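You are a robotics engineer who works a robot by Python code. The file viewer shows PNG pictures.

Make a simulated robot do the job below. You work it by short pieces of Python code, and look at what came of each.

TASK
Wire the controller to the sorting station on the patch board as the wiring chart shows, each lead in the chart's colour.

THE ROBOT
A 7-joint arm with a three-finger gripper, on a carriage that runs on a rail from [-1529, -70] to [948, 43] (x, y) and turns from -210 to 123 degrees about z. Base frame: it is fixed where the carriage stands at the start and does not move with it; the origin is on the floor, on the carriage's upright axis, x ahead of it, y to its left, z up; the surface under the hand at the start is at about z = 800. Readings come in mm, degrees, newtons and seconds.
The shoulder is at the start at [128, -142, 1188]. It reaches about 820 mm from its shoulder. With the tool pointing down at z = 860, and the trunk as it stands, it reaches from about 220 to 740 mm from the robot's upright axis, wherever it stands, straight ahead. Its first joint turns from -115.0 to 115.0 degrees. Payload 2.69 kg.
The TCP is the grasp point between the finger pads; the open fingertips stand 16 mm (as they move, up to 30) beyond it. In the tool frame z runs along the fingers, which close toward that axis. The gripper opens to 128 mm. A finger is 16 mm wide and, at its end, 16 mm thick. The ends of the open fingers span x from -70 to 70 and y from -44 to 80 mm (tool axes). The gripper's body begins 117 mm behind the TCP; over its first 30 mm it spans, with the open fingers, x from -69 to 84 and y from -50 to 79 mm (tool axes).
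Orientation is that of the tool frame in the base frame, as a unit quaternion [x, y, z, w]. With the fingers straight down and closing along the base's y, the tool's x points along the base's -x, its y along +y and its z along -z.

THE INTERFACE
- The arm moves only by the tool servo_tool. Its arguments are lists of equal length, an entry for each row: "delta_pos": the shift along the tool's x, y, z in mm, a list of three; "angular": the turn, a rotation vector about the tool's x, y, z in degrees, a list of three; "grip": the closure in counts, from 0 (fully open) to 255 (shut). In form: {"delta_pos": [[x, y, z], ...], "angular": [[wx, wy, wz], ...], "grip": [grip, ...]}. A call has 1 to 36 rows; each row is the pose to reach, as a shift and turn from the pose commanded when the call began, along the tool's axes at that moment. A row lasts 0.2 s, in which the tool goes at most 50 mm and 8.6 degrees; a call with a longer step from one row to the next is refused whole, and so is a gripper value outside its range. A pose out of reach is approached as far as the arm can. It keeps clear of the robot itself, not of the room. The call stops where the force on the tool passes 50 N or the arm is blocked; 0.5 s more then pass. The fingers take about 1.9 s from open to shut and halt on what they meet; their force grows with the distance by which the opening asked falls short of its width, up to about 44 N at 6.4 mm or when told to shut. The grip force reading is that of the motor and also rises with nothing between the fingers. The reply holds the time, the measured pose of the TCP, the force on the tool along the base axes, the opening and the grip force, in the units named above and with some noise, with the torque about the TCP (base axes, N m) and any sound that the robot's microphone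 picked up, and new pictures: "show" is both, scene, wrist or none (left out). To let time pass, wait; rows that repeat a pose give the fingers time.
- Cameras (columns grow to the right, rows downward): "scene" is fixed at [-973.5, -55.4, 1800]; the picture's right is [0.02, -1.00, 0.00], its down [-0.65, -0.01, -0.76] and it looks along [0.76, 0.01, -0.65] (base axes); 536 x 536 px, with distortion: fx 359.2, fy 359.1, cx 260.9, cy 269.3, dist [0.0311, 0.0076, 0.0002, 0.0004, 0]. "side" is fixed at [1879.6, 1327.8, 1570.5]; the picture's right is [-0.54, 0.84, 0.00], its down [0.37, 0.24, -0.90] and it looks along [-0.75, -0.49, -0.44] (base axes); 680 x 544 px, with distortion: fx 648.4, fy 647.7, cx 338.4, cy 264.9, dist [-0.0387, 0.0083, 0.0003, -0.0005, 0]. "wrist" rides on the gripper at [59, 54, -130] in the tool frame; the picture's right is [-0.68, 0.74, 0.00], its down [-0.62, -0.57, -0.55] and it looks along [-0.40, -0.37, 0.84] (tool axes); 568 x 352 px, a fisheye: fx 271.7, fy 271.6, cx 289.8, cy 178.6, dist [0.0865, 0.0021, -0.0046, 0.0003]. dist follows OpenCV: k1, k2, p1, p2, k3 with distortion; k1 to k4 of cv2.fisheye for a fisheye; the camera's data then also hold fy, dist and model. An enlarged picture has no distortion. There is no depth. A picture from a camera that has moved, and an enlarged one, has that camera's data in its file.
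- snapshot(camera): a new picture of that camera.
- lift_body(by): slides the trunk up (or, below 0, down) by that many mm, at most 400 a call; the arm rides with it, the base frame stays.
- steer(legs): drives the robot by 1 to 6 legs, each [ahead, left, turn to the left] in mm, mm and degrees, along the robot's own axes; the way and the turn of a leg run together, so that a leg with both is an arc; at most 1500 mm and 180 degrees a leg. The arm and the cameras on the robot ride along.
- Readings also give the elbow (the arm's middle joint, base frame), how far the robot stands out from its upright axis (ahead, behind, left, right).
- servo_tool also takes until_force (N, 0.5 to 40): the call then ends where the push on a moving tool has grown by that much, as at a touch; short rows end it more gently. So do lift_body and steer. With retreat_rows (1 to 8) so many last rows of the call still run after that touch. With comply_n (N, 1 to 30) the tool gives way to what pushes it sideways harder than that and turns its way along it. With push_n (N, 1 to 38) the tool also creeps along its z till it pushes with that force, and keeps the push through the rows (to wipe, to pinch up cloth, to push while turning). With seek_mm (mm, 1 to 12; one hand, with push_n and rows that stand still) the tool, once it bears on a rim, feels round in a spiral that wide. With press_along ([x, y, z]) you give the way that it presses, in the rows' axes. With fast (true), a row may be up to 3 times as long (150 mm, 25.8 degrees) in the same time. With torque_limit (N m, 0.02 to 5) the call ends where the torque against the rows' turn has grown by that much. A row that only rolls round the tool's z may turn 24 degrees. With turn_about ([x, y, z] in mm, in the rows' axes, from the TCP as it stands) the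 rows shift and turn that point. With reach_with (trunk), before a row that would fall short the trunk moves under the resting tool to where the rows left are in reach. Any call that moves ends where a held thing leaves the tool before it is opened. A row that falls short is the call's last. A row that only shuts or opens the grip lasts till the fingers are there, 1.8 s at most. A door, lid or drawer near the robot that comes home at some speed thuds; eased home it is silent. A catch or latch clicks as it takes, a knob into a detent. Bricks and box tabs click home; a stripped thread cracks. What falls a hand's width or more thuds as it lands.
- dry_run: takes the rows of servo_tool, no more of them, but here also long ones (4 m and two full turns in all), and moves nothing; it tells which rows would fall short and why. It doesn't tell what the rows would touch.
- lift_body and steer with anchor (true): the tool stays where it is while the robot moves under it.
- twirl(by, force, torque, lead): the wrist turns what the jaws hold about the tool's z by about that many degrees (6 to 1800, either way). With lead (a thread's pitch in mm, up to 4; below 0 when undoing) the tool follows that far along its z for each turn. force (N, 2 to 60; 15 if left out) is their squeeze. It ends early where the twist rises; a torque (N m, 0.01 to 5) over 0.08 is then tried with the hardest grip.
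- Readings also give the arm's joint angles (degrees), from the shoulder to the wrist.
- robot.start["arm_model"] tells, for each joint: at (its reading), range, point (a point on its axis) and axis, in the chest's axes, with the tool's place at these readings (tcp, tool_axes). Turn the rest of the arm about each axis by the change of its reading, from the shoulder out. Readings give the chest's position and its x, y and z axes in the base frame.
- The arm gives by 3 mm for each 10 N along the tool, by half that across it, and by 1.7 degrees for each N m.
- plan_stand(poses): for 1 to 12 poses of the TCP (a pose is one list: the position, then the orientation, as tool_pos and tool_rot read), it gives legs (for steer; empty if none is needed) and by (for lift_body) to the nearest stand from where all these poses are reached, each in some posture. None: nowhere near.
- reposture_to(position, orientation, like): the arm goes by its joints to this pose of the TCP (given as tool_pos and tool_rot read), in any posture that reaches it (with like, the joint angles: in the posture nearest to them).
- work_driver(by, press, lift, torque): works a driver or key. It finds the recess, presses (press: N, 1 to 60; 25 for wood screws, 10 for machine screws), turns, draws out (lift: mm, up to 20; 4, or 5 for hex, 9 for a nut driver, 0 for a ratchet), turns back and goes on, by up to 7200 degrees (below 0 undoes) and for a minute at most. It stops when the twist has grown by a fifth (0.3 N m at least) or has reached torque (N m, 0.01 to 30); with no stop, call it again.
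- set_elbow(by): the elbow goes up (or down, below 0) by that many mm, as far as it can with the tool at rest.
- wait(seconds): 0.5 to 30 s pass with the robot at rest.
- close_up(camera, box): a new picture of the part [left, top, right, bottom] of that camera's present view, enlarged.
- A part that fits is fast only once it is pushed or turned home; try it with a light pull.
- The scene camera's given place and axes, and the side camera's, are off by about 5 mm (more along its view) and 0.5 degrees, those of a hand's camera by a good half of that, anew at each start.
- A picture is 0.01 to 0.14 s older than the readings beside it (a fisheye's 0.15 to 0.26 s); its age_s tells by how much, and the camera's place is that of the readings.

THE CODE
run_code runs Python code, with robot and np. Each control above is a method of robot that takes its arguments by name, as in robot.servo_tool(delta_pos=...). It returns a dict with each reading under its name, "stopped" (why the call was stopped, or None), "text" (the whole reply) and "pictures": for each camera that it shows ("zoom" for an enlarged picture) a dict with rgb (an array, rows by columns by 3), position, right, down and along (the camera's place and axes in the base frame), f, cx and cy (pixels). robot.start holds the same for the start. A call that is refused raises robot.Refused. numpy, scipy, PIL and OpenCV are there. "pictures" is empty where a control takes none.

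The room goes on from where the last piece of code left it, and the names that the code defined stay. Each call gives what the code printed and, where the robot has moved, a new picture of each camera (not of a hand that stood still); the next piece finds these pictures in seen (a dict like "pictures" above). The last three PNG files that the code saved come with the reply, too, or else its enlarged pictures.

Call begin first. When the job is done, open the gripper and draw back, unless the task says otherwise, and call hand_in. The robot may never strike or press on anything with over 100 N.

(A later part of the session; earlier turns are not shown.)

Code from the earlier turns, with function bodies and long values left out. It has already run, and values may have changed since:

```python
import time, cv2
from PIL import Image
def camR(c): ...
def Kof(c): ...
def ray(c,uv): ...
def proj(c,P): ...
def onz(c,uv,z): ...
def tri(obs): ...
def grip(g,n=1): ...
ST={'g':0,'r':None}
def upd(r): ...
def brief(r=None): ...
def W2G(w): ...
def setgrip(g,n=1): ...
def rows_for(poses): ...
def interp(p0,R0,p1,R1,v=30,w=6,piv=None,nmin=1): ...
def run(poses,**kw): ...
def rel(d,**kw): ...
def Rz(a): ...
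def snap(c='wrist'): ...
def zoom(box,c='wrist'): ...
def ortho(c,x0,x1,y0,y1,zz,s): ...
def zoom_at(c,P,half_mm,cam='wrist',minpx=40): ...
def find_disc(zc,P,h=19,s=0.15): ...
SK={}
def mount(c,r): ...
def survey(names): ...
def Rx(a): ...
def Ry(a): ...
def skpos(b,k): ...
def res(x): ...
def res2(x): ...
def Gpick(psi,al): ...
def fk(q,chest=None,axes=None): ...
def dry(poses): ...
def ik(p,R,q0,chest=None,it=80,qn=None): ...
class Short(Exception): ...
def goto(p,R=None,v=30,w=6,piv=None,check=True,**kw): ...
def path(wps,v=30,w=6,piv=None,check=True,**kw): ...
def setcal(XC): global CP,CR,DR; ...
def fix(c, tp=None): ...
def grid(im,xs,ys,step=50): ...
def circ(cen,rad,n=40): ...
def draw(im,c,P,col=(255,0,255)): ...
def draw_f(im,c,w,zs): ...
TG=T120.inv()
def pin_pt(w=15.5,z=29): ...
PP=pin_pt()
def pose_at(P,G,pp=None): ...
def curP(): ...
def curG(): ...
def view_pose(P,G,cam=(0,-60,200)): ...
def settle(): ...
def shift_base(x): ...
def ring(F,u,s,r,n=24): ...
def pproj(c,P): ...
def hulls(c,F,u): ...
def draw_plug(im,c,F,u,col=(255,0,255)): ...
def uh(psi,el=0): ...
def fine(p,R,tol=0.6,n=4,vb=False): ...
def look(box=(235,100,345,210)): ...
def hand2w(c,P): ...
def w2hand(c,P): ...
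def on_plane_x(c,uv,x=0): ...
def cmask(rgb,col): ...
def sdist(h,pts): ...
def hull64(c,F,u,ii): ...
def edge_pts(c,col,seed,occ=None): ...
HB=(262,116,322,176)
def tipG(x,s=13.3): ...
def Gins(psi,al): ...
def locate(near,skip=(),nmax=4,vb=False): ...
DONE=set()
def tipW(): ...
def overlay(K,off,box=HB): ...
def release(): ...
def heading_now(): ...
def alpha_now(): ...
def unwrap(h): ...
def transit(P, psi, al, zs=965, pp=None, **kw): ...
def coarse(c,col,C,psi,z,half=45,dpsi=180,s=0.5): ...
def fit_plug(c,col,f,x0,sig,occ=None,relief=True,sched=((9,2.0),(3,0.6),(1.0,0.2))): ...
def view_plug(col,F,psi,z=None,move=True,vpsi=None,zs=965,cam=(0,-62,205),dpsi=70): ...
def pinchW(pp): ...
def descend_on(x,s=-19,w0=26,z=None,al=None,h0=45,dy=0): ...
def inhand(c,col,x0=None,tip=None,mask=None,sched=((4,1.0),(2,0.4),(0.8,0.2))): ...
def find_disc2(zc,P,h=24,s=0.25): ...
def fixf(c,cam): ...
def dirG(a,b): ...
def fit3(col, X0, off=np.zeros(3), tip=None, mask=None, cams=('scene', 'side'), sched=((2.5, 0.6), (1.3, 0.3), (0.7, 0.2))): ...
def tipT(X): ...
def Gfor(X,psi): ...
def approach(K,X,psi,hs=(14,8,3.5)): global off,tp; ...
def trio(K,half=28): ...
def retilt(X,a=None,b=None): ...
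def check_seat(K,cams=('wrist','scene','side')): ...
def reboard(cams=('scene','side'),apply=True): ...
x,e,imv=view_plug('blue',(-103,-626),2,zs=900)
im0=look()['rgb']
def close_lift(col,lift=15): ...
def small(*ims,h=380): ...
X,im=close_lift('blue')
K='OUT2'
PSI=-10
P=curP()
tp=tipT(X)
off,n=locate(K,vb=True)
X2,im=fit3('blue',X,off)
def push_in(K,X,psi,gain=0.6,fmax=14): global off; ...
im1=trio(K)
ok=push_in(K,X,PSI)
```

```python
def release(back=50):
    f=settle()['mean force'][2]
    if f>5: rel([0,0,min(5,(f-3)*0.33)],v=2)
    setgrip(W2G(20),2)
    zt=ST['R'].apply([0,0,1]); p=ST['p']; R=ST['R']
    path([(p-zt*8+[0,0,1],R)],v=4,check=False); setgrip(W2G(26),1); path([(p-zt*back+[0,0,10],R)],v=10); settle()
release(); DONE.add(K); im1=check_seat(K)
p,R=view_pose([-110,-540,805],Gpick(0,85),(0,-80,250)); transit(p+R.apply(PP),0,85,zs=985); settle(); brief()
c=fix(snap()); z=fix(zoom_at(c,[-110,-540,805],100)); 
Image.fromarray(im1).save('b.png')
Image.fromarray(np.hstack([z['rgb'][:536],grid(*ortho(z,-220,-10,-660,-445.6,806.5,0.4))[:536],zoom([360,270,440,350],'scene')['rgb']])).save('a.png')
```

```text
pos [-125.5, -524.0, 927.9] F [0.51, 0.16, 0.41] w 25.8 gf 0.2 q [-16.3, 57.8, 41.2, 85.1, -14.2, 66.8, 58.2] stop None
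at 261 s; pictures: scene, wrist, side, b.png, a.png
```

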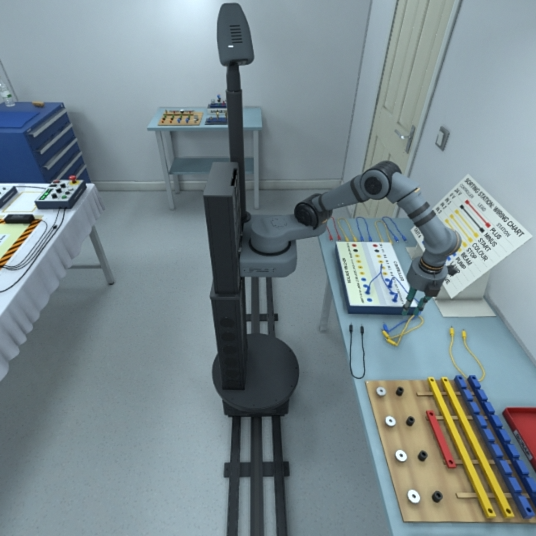

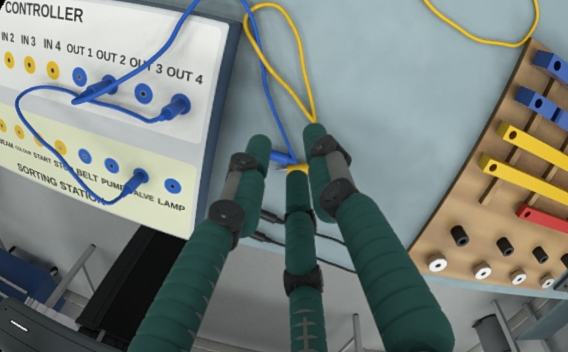

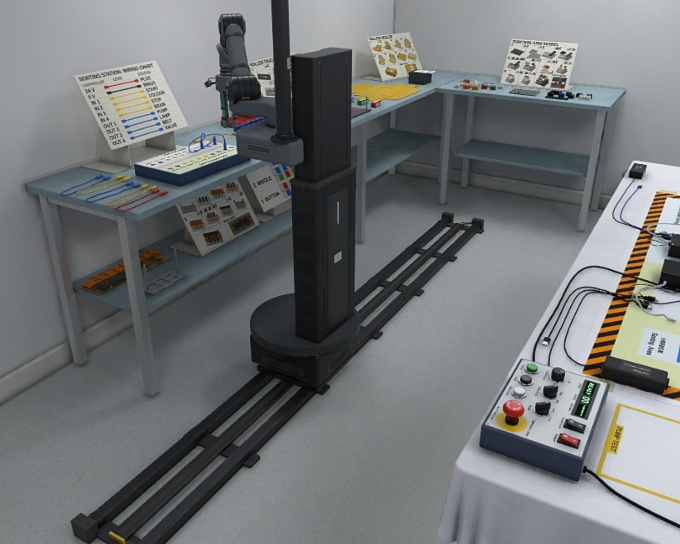

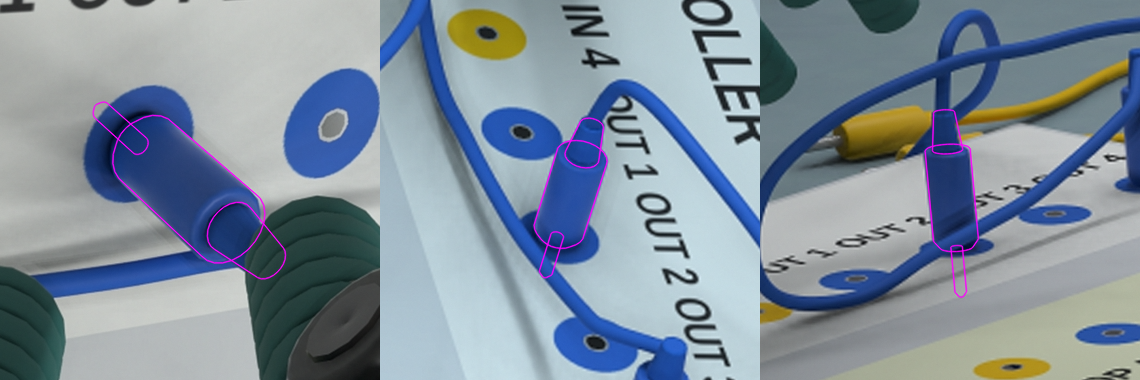

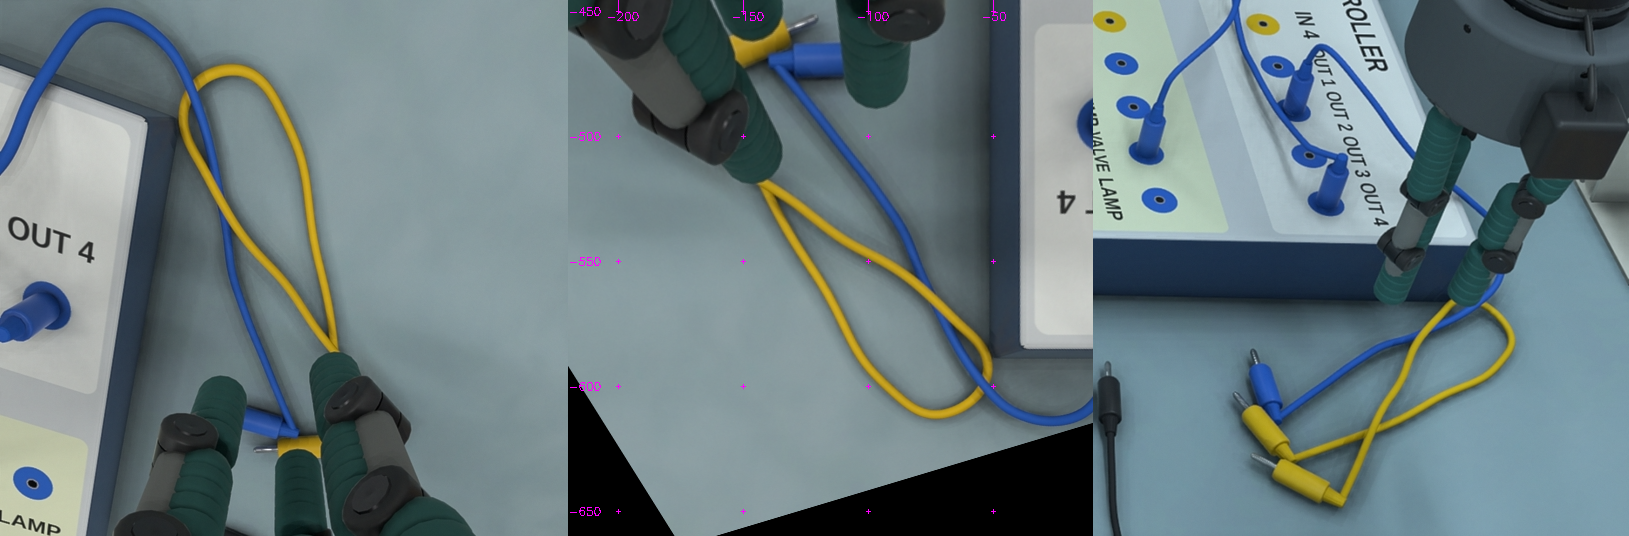

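```python
p,R=view_pose([-140,-480,805],Gpick(0,85),(0,-75,215)); goto(p,R); settle()
c=fix(snap()); z=fix(zoom_at(c,[-140,-480,805],75)); 
Image.fromarray(grid(*ortho(z,-220,-50,-560,-400,806.5,0.25),step=20)).save('a.png')
```

```text
at 262 s; pictures: scene, wrist, side, a.png
```

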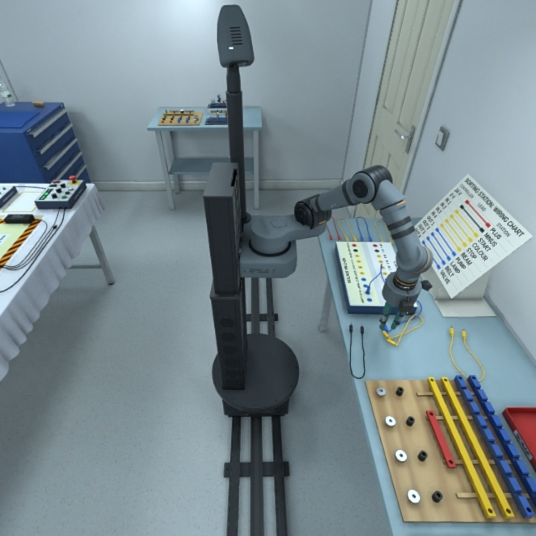

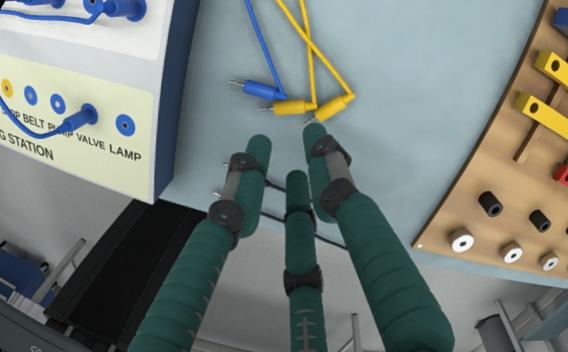

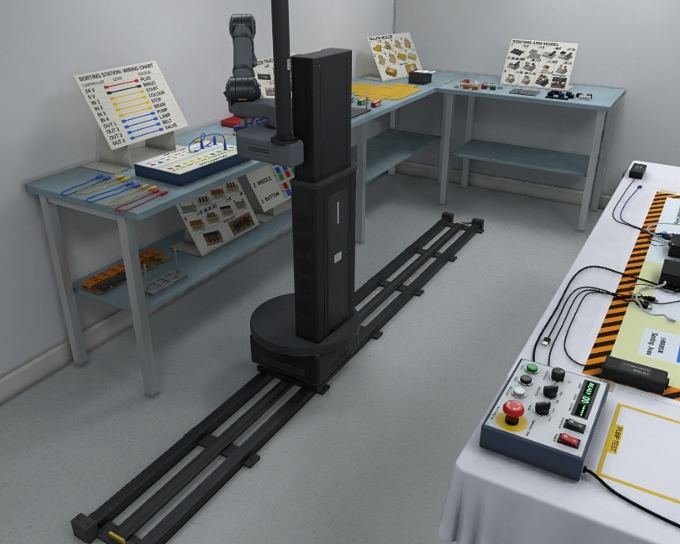

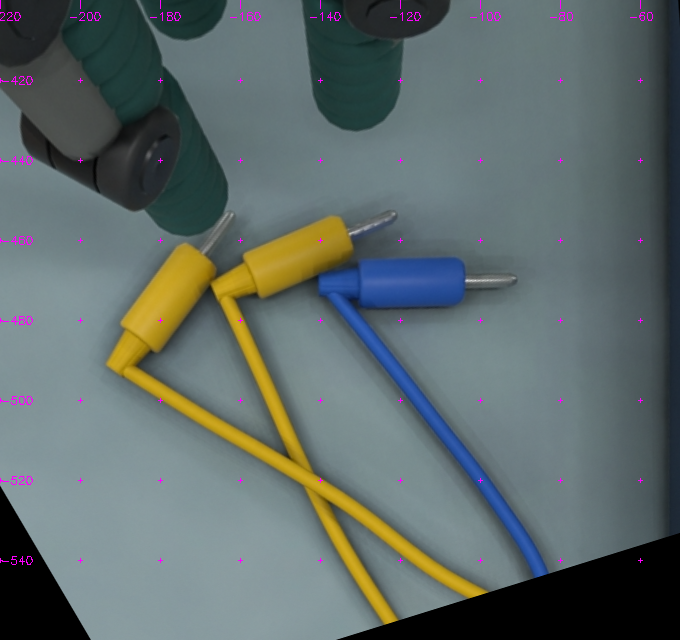

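```python
shift_base(-100)
x,e,imv=view_plug('yellow',(-170,-464),53,zs=900,dpsi=15)
e=descend_on(x,w0=24)
im0=look()['rgb']
X,im=close_lift('yellow'); Image.fromarray(small(imv,im0,im)).save('a.png'); brief()
```

```text
base [-96.8, -4.9, -89.9] None
plug [-170.37 -462.61   53.13] score 572 err 0.13 135
STOPPED stopped in row 13: the force on the tool changed by as much as was asked; the commanded pose now lies on the row's line, as far along as the tool got
touch at [-0.1   1.63  0.41] [-0.58, 0.3, 0.42] False
w 16.0 15.5 gf 43.1
inhand [ 0.96 43.86 34.28] 0.09
pos [-192.6, -492.5, 845.7] F [0.33, 0.0, 0.06] w 15.5 gf 43.1 q [20.0, 1.9, 90.0, 31.3, -50.3, 153.5, -20.3] stop None
at 288 s; pictures: scene, wrist, side, a.png
```

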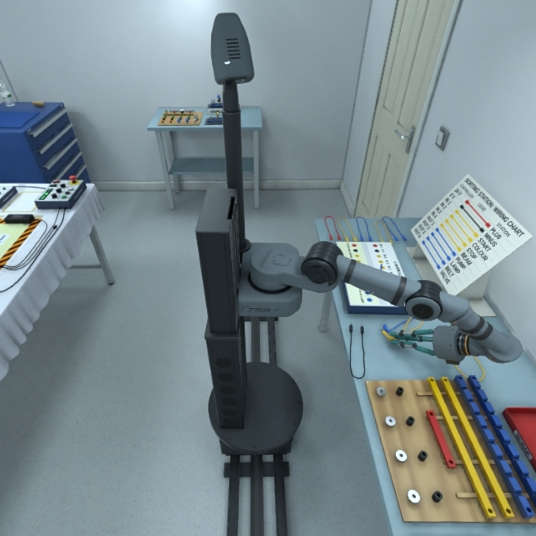

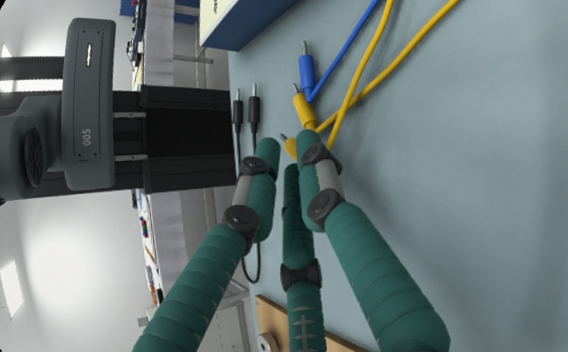

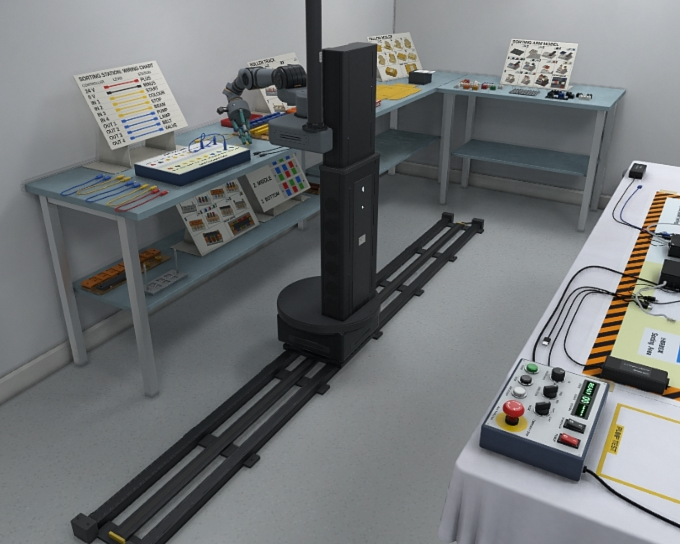

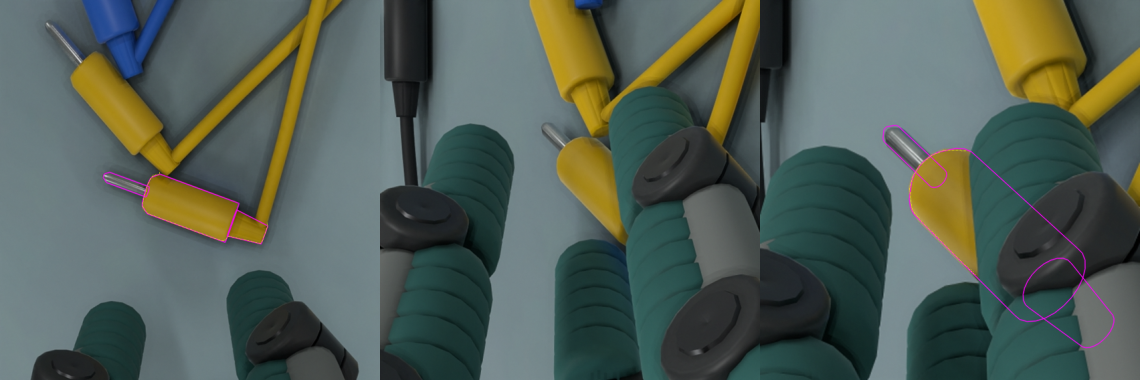

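```python
P=curP()
path([pose_at([P[0],P[1],870],Gpick(45,45)),pose_at([-130,-530,1020],Gpick(20,50))],piv=PP,v=12,w=4); settle(); brief()
a=zoom([335,215,485,365],'scene')['rgb']
r=upd(robot.lift_body(by=130,until_force=5)); settle(); brief()
b=zoom([335,215,485,365],'scene')['rgb']
Image.fromarray(np.hstack([a,b,zoom([170,20,320,200],'side')['rgb'][:536]])).save('a.png')
```

```text
pos [-140.6, -535.6, 1046.3] F [-0.05, 0.27, -0.27] w 15.5 gf 43.5 q [9.6, 17.0, 35.8, 79.6, -13.1, 117.4, 29.0] stop None
pos [-140.6, -534.5, 1176.5] F [0.0, 0.34, -0.24] w 15.5 gf 43.7 q [10.1, 16.3, 35.7, 79.5, -13.2, 117.7, 29.2] stop None
at 303 s; pictures: scene, wrist, side, a.png
```

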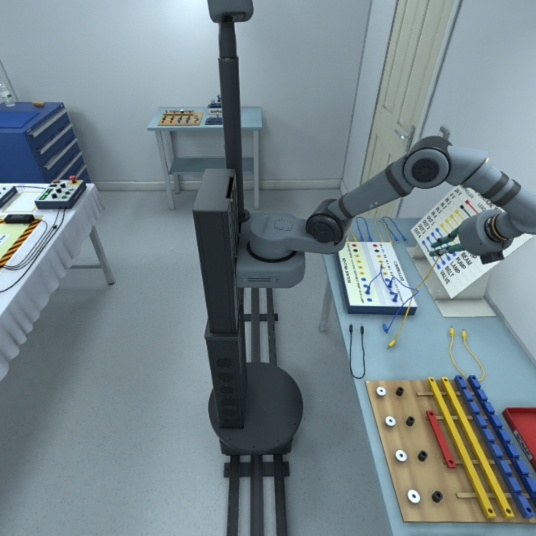

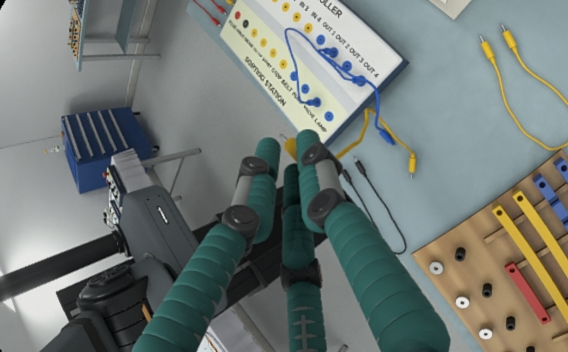

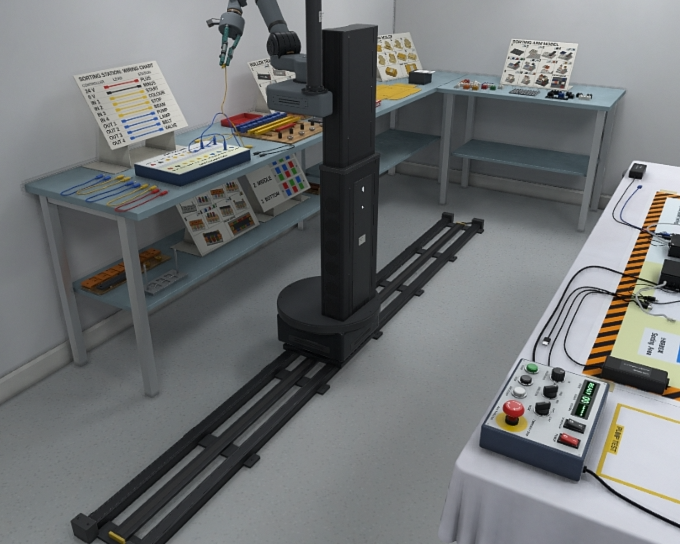

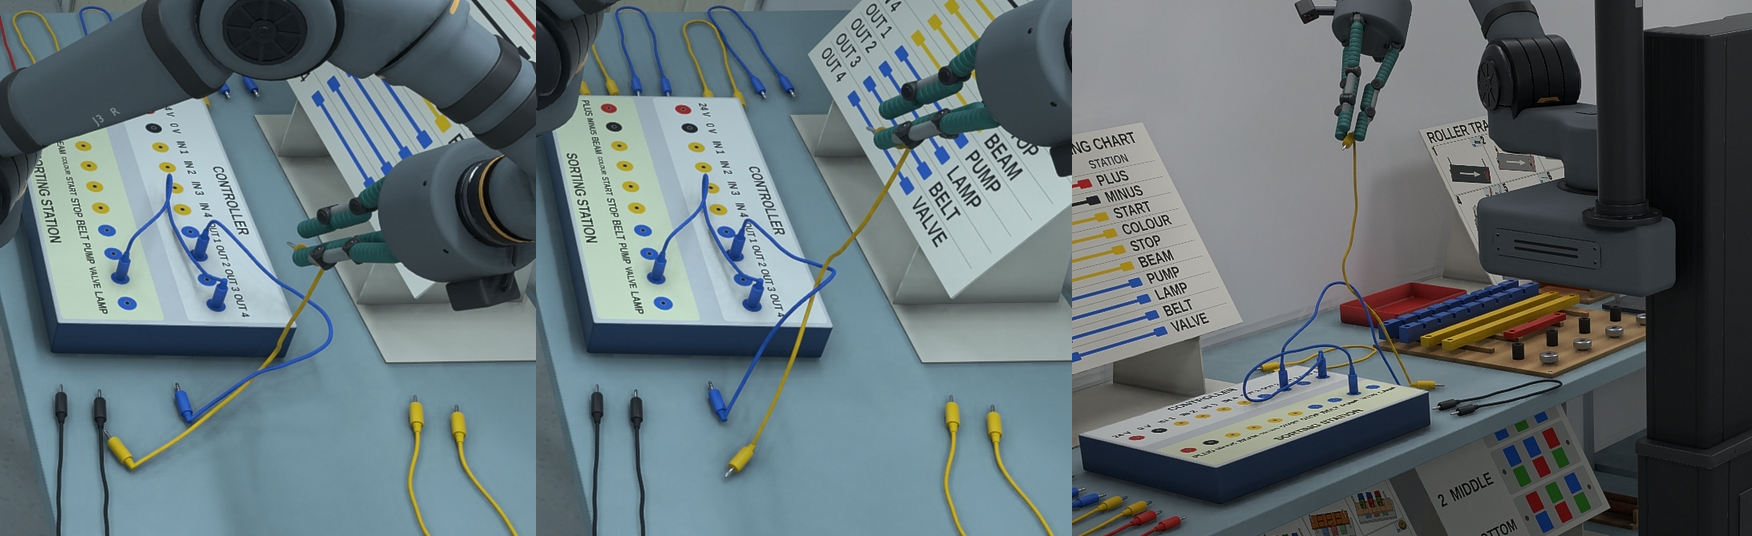

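```python
r=upd(robot.lift_body(by=90,until_force=4)); settle(); brief()
a=zoom([335,215,485,365],'scene')['rgb']; a2=zoom([170,40,300,180],'side')['rgb']
rel([0,0,70],v=8,until_force=4); settle(); brief()
b=zoom([335,215,485,365],'scene')['rgb']; b2=zoom([170,40,300,180],'side')['rgb']
Image.fromarray(small(a,a2,b,b2,h=450)).save('a.png')
```

```text
pos [-141.9, -534.5, 1266.1] F [0.1, -0.32, -0.18] w 15.5 gf 43.7 q [10.0, 16.5, 35.7, 79.4, -13.3, 117.8, 29.1] stop None
pos [-141.8, -533.2, 1335.5] F [0.01, 0.32, -0.33] w 15.5 gf 43.9 q [16.1, 8.3, 32.2, 68.6, -23.1, 137.3, 25.4] stop None
at 318 s; pictures: scene, wrist, side
```

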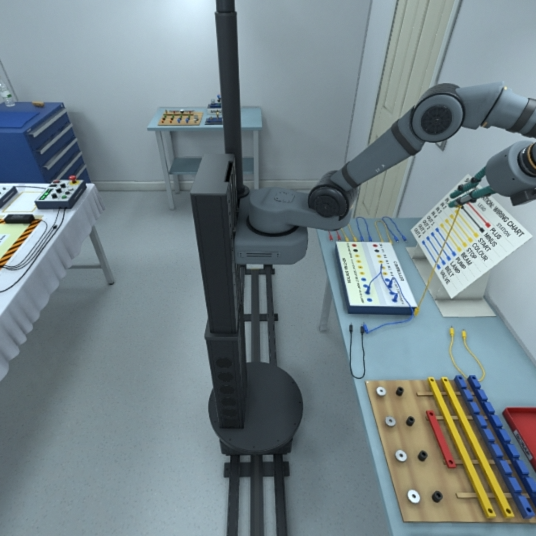

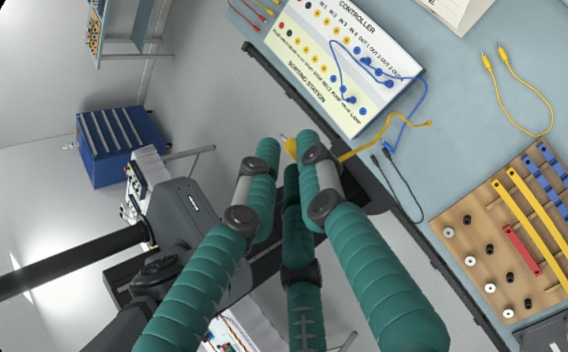

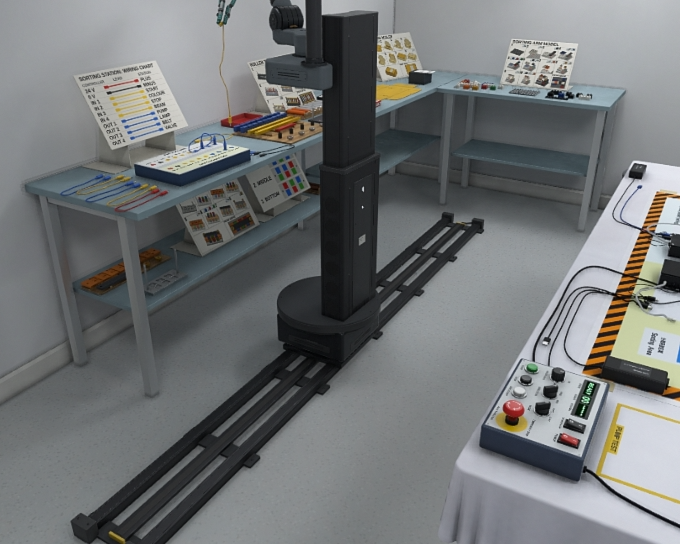

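```python
zs=fixf(zoom([340,285,430,375],'scene'),'scene'); zd=fixf(zoom([195,90,295,170],'side'),'side')
Image.fromarray(np.hstack([zs['rgb'],zd['rgb'][:536]])).save('c.png')
sc=fixf(snap('scene'),'scene'); sd=fixf(snap('side'),'side')
print(tri([(sc,(416,313)),(sd,(230.5,124))]),curP())
```

```text
(array([-144.53, -535.37,  909.47]), [4.94, 4.94]) [-129.95 -528.86 1308.23]
at 318 s; pictures: c.png
```

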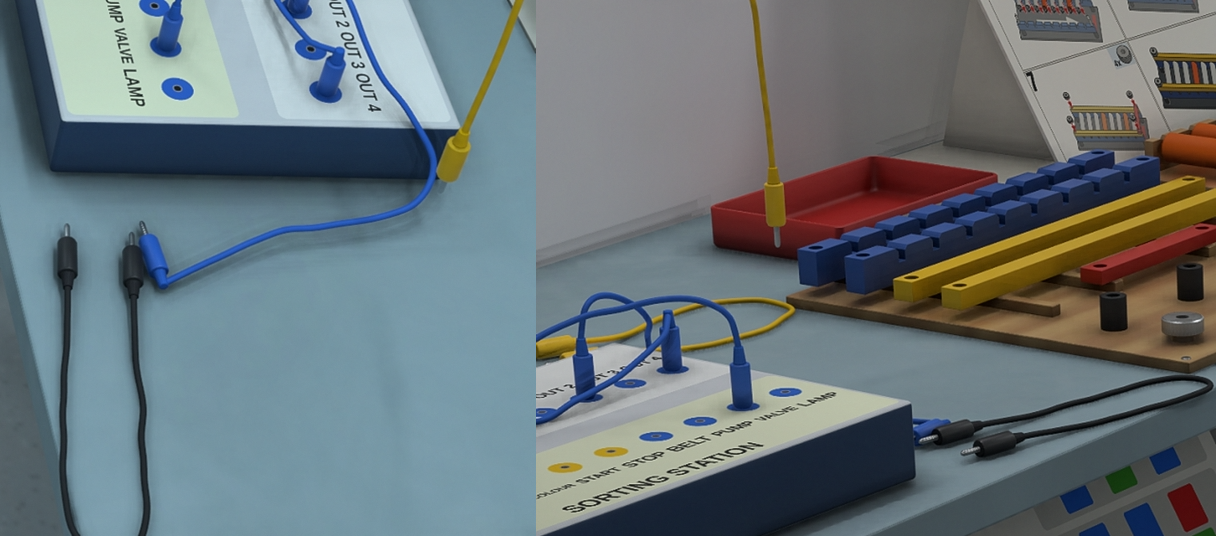

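```python
def JT(X): return TG.apply(X[:3]-36*dirG(X[3],X[4]))
def arc_pts(X,Arear,d,es,L,psi,al0=50):
    return [pose_at(np.array(Arear)+L*(np.cos(np.radians(e))*uh(d)+np.sin(np.radians(e))*np.array([0,0,1.])),Gpick(psi,np.interp(e,[25,85],[115,al0])),JT(X)) for e in es]
Ar=np.array([-195,-585,806.]); d=13; Tip=Ar-uh(d)*49; J0=ST['p']+ST['R'].apply(JT(X)); print(J0)
path([pose_at([Tip[0]+5,Tip[1]+1,J0[2]-40],Gpick(10,55),JT(X))],v=8,w=3,piv=PP); upd(robot.wait(seconds=3))
upd(robot.lift_body(by=-40)); upd(robot.wait(seconds=1))
sc=fixf(zoom([370,290,470,390],'scene'),'scene'); a=sc['rgb'].copy(); draw(a,sc,circ([Tip[0],Tip[1],801],5))
J0=ST['p']+ST['R'].apply(JT(X)); print(J0)
Image.fromarray(a).save('a.png'); brief()
```

```text
[-147.17 -535.14 1312.27]
[-238.56 -597.24 1232.18]
pos [-230.9, -595.9, 1254.8] F [-0.2, -0.06, -0.44] w 15.5 gf 43.8 q [23.3, 5.8, 49.4, 42.5, -27.0, 141.4, 30.2] stop None
at 328 s; pictures: scene, wrist, side, a.png
```

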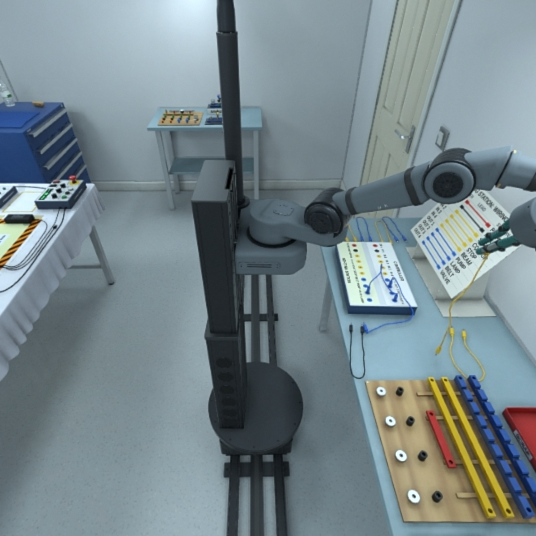

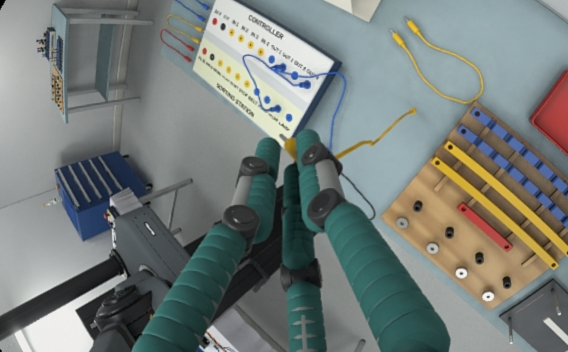

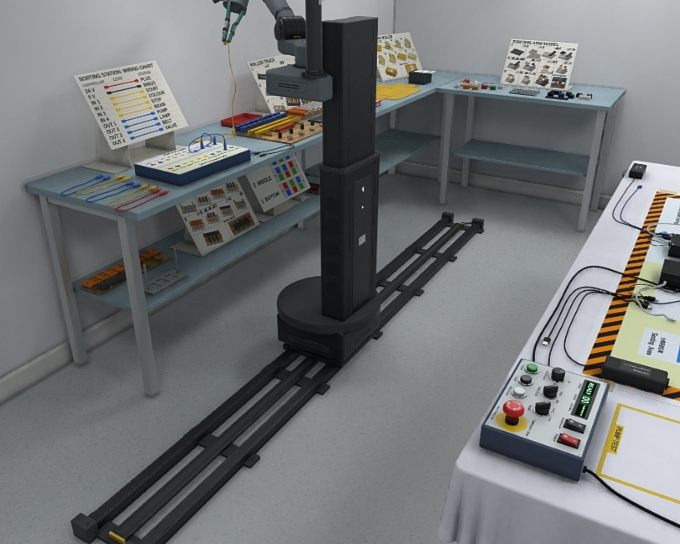

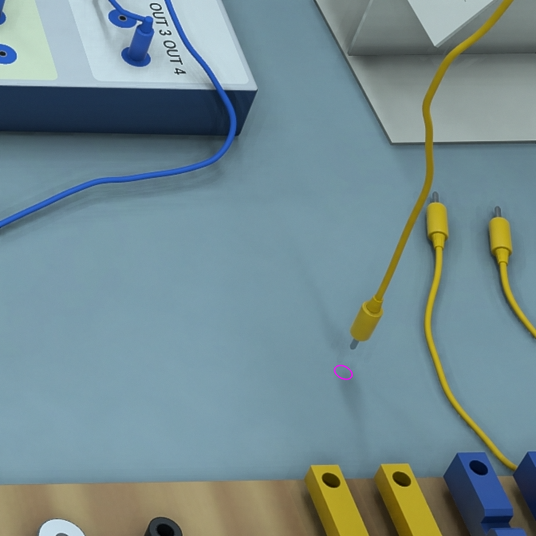

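```python
ez=np.array([0,0,1.])
def lay_pts(X,Tip,d,es,psi,L=361,al0=55,al1=115):
    out=[]
    for e in es:
        e2=np.interp(e,[66,90],[0,90]); a,b=np.radians([e,e2])
        J=np.array([Tip[0],Tip[1],Tip[2]+6*np.cos(b)])+49*(np.cos(b)*uh(d)+np.sin(b)*ez)+L*(np.cos(a)*uh(d)+np.sin(a)*ez)
        out.append(pose_at(J,Gpick(psi,np.interp(e,[25,85],[al1,al0])),JT(X)))
    return out
Tip[2]=801
path(lay_pts(X,Tip,d,[90,85,80,75,70,65,55],5),v=8,w=3,piv=PP); settle()
a=zoom([370,290,470,390],'scene')['rgb']
upd(robot.lift_body(by=1125-ST['r']['chest position'][2],anchor=True)); shift_base(120)
K='IN4'; PSI=-5; tp=tipT(X)
path(lay_pts(X,Tip,d,[45,35,27],0)+[pose_at(SK[K]+[0,-5,40],Gfor(X,PSI),tp),pose_at(SK[K]+[0,0,24],Gfor(X,PSI),tp)],v=10,w=3,piv=PP); settle(); brief()
b=zoom([340,240,480,380],'scene')['rgb']
off,n=locate(K,vb=True); X2,im=fit3('yellow',X,off); Image.fromarray(im).save('b.png'); Image.fromarray(np.hstack([a,b])).save('a.png')
```

```text
base [115.7, 3.9, -90.0] None
pos [148.7, -515.4, 922.4] F [0.09, -0.19, 0.1] w 15.5 gf 42.9 q [-52.2, 42.3, 41.4, 101.9, -59.1, 64.1, 147.7] stop None
loc ['IN4', 'OUT1', 'IN3', 'IN2'] [ 0.29 -0.48  0.35] res 0.08
fit3 [-0.2   0.99 43.36 34.12  0.72] [125, 90, 62] [0.21, 0.23, 0.15]
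at 353 s; pictures: scene, wrist, side, b.png, a.png
```

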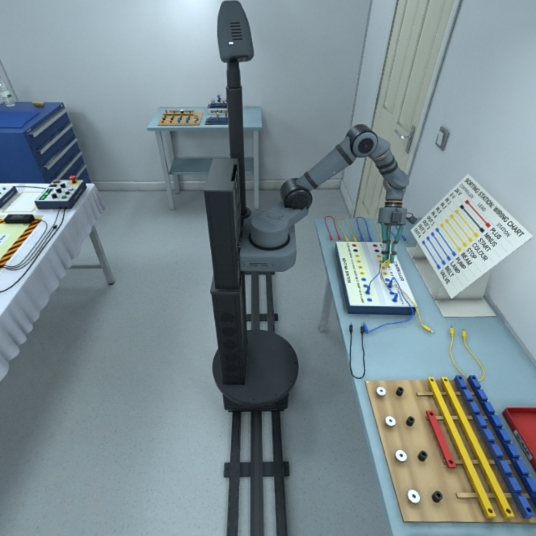

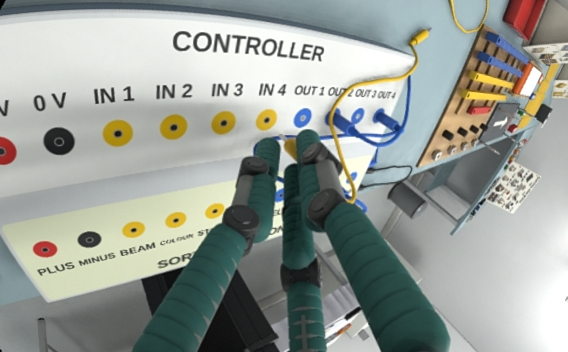

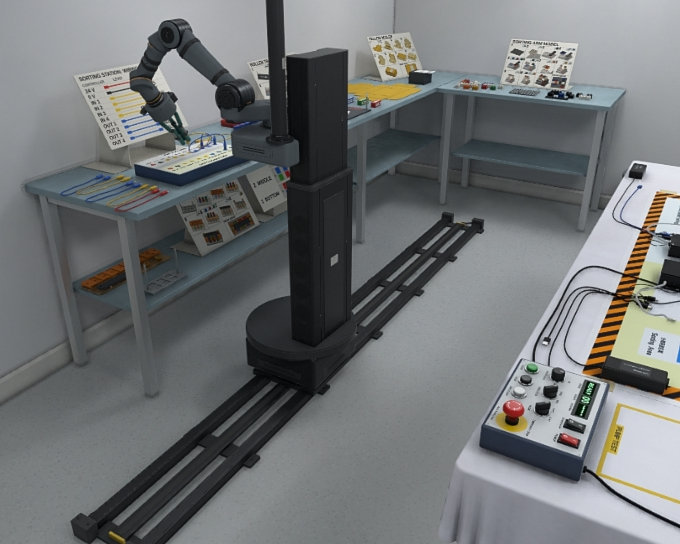

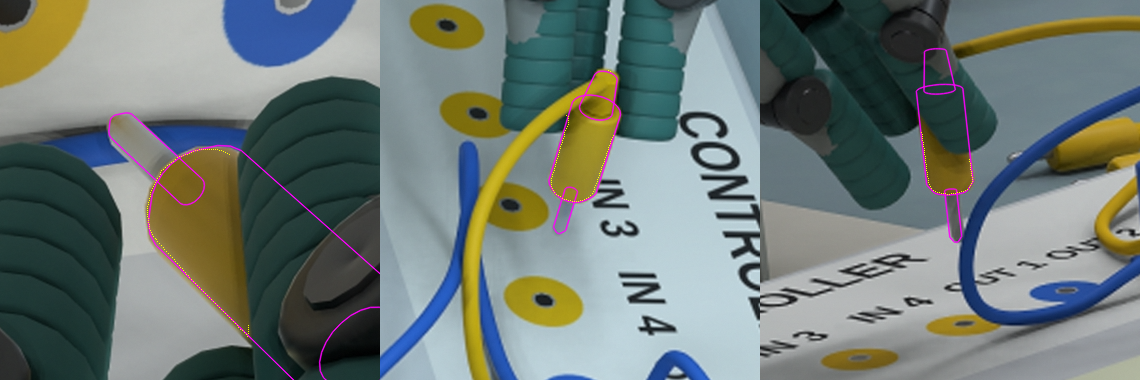

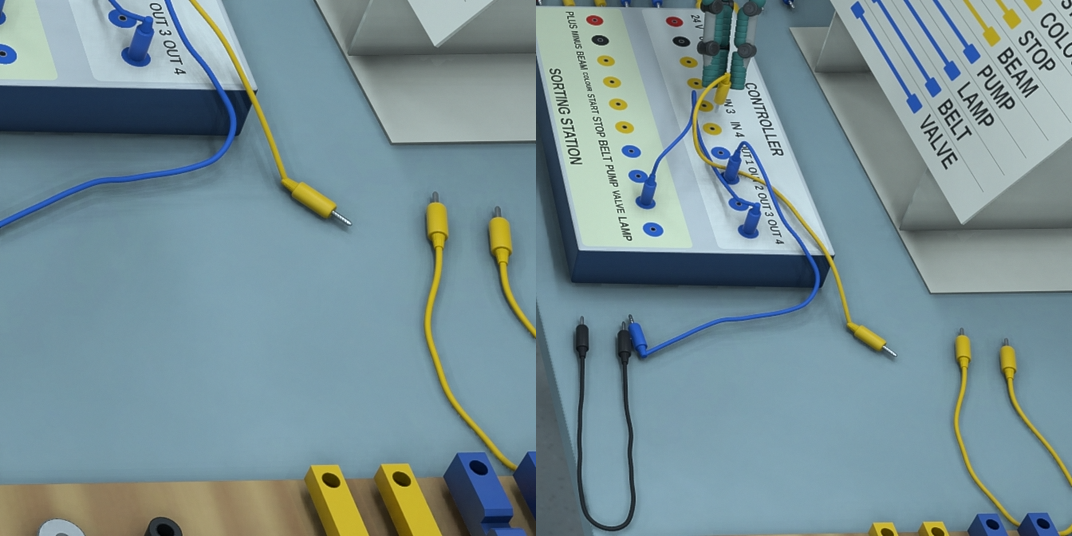

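```python
X=(X+X2)/2
approach(K,X,PSI,hs=(14,8,3)); im1=trio(K)
ok=push_in(K,X,PSI); print(ok); ims=[im1]
if ok:
    release(); DONE.add(K); ims.append(check_seat(K))
else: ims.append(trio(K))
Image.fromarray(np.vstack(ims)).save('a.png')
```

```text
h 14 [ 0.43 -0.11 13.91] 4 [-0.22, -0.22, 0.02]
h 8 [-0.44 -0.25  8.48] 4 [0.05, 0.13, 0.14]
h 3 [ 0.36 -0.06  3.89] 4 [0.39, 0.28, 0.16]
entry [-0.1  -1.45 -3.08] [2.21, -2.03, 2.22]
STOPPED stopped in row 16: the force on the tool changed by as much as was asked; the commanded pose now lies on the row's line, as far along as the tool got
push [  0.04  -0.59 -13.79] [-0.6, 2.23, -0.06] [0.04, -0.02, -0.03] 15.5
seated depth [ -0.08  -0.03 -13.19] 4
True
at 370 s; pictures: scene, wrist, side, a.png
```

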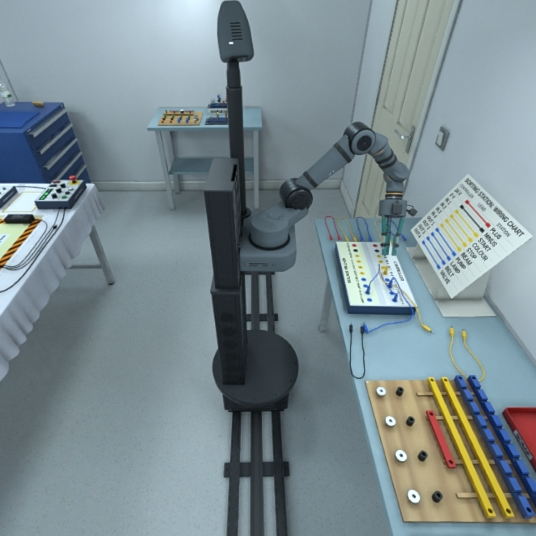

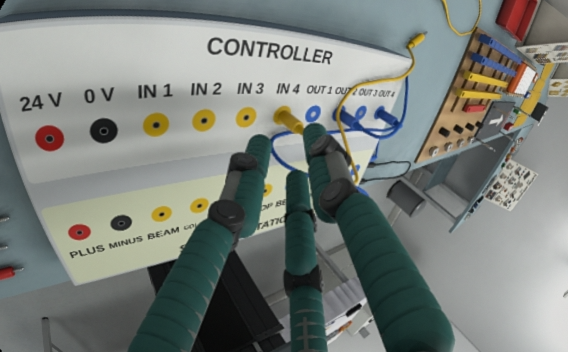

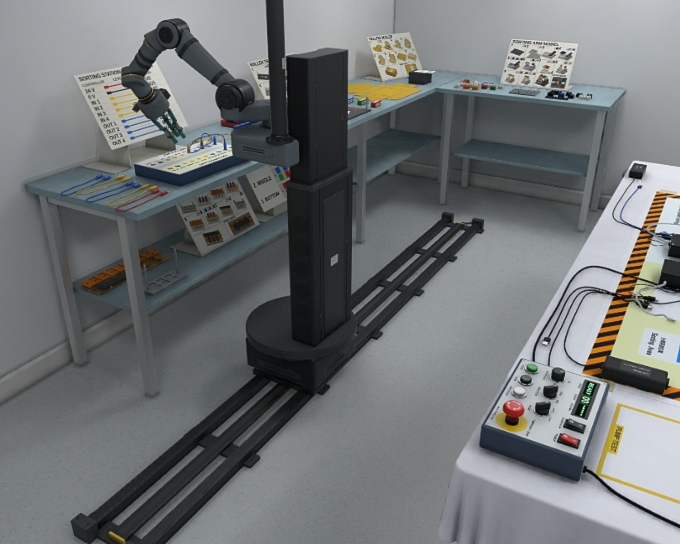

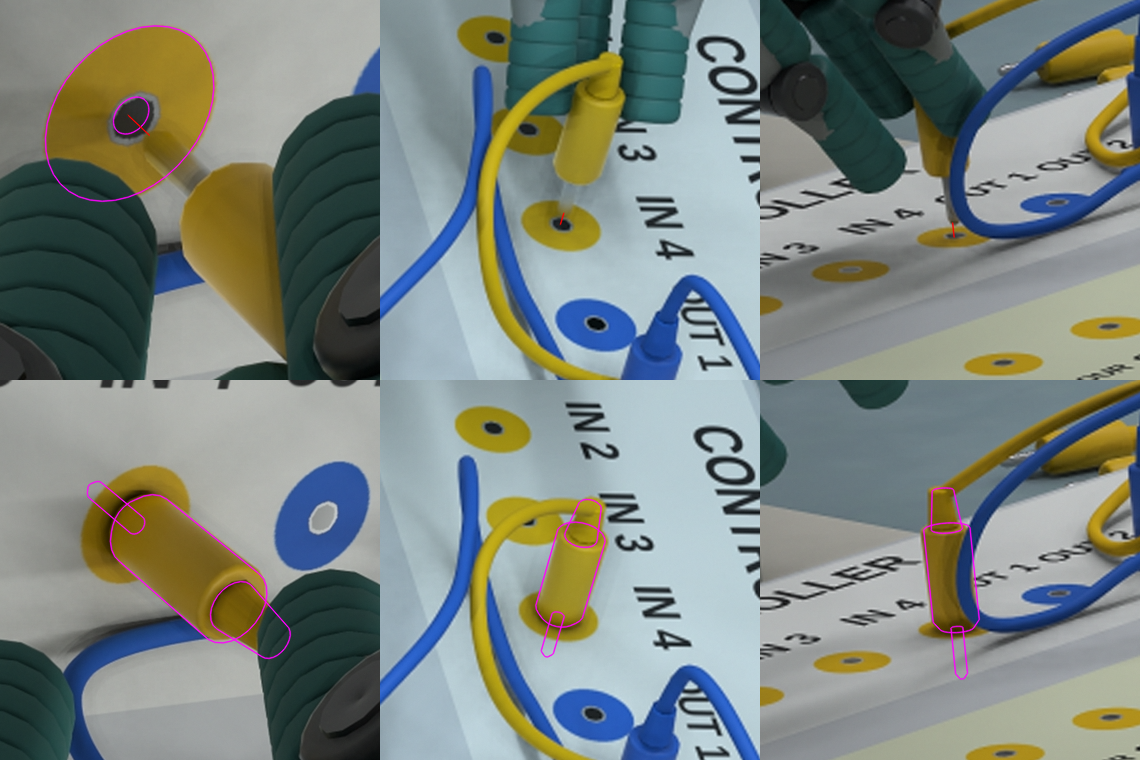

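```python
p,R=view_pose([-125,-410,805],Gpick(0,85),(0,-70,215)); transit(p+R.apply(PP),0,85,zs=985); settle(); brief()
c=fix(snap()); z=fix(zoom_at(c,[-125,-410,805],75)); 
Image.fromarray(grid(*ortho(z,-210,-40,-490,-330,806.5,0.25),step=20)).save('a.png')
```

```text
pos [-142.7, -385.5, 890.2] F [0.14, 0.08, 0.2] w 26.0 gf 0.1 q [-2.2, 61.0, 32.8, 115.5, -6.8, 41.8, 46.8] stop None
at 375 s; pictures: scene, wrist, side, a.png
```

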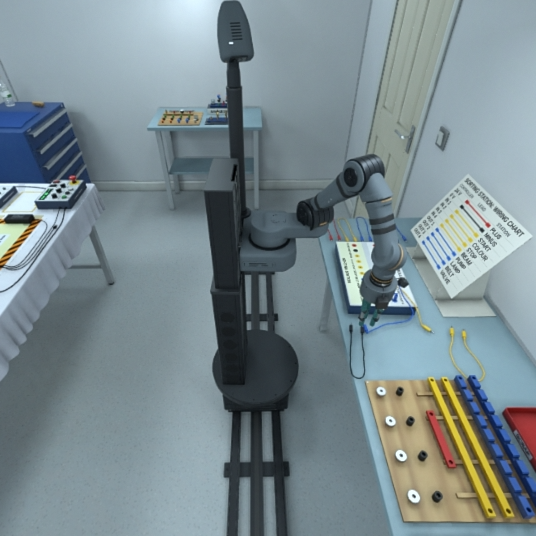

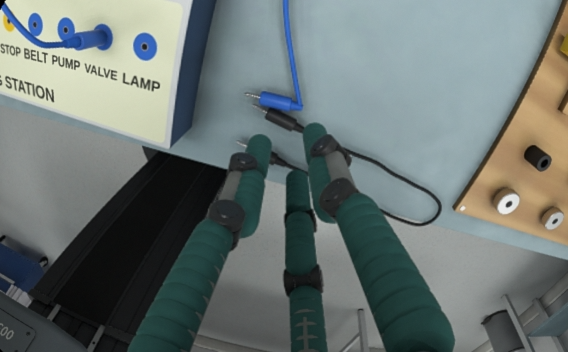

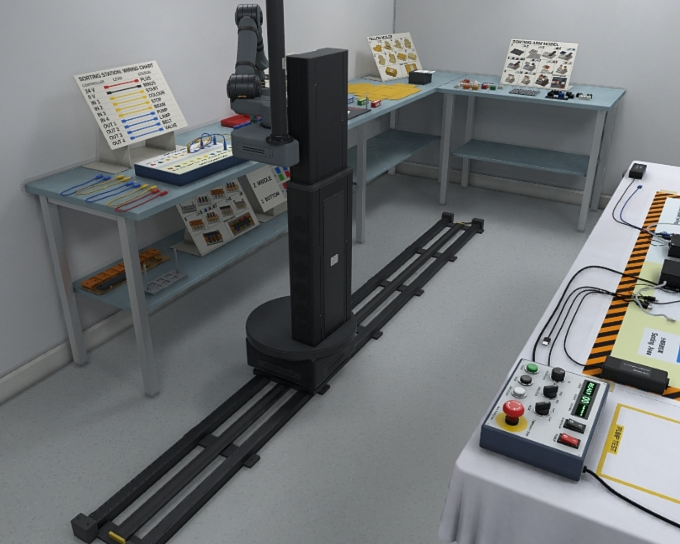

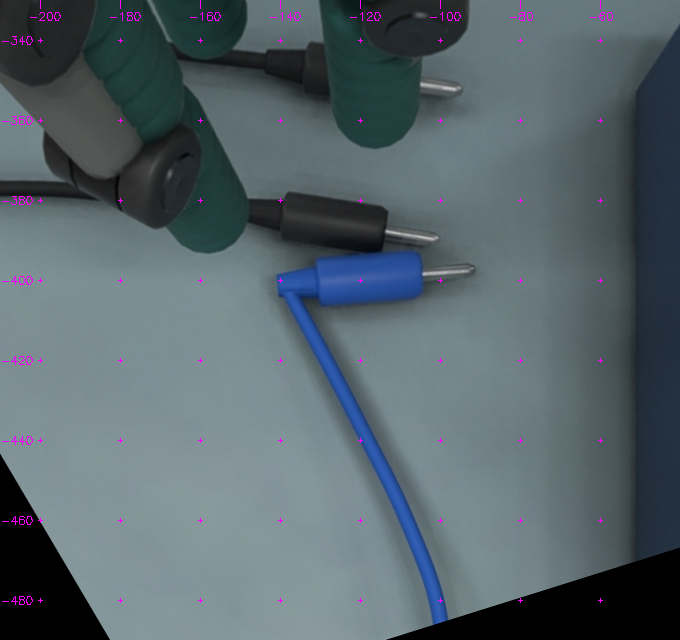

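```python
ZT=800.6
def cable_grab(C,ang,side=1,w0=26,zt=ZT,wc=6):
    # vertical hand, one finger against two; ang: the cable's direction
    h=ang+90*side; G=Gpick(h,90); pp=TG.apply([0,3.0,29.5]); C=np.array([C[0],C[1],zt])
    if abs(ST['r']['grip_width']-w0)>1.5: setgrip(W2G(w0),2)
    path([pose_at(C+[0,0,50],G,pp)],piv=PP,v=15); settle()
    for hh in (30,18,10): goto(*pose_at(C+[0,0,hh],G,pp),v=5); settle()
    e=pinchW(pp)-C; goto(ST['p']+[-e[0]*0.7,-e[1]*0.7,-e[2]-6],v=1.5,until_force=3); settle(); print('touch',pinchW(pp)-C)
    setgrip(W2G(16),2); setgrip(W2G(wc),2); settle(); brief()
    return pp
pp=cable_grab((-123,-434),-63)
rel([0,0,28],v=4); settle(); brief()
Image.fromarray(small(look((215,90,365,240))['rgb'],zoom([345,300,405,360],'scene')['rgb'],h=450)).save('a.png')
```

```text
STOPPED stopped in row 10: the force on the tool changed by as much as was asked; the commanded pose now lies on the row's line, as far along as the tool got
touch [-0.08 -0.35 -1.01]
pos [-125.7, -435.4, 829.1] F [0.19, 0.57, 0.01] w 7.0 gf 3.1 q [-7.3, 56.5, 43.5, 113.9, -6.6, 26.2, 37.4] stop None
pos [-126.3, -434.9, 856.4] F [0.36, -0.01, -0.11] w 6.9 gf 2.2 q [-6.6, 55.8, 38.6, 114.6, -7.8, 31.0, 36.2] stop None
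at 388 s; pictures: scene, wrist, side, a.png
```

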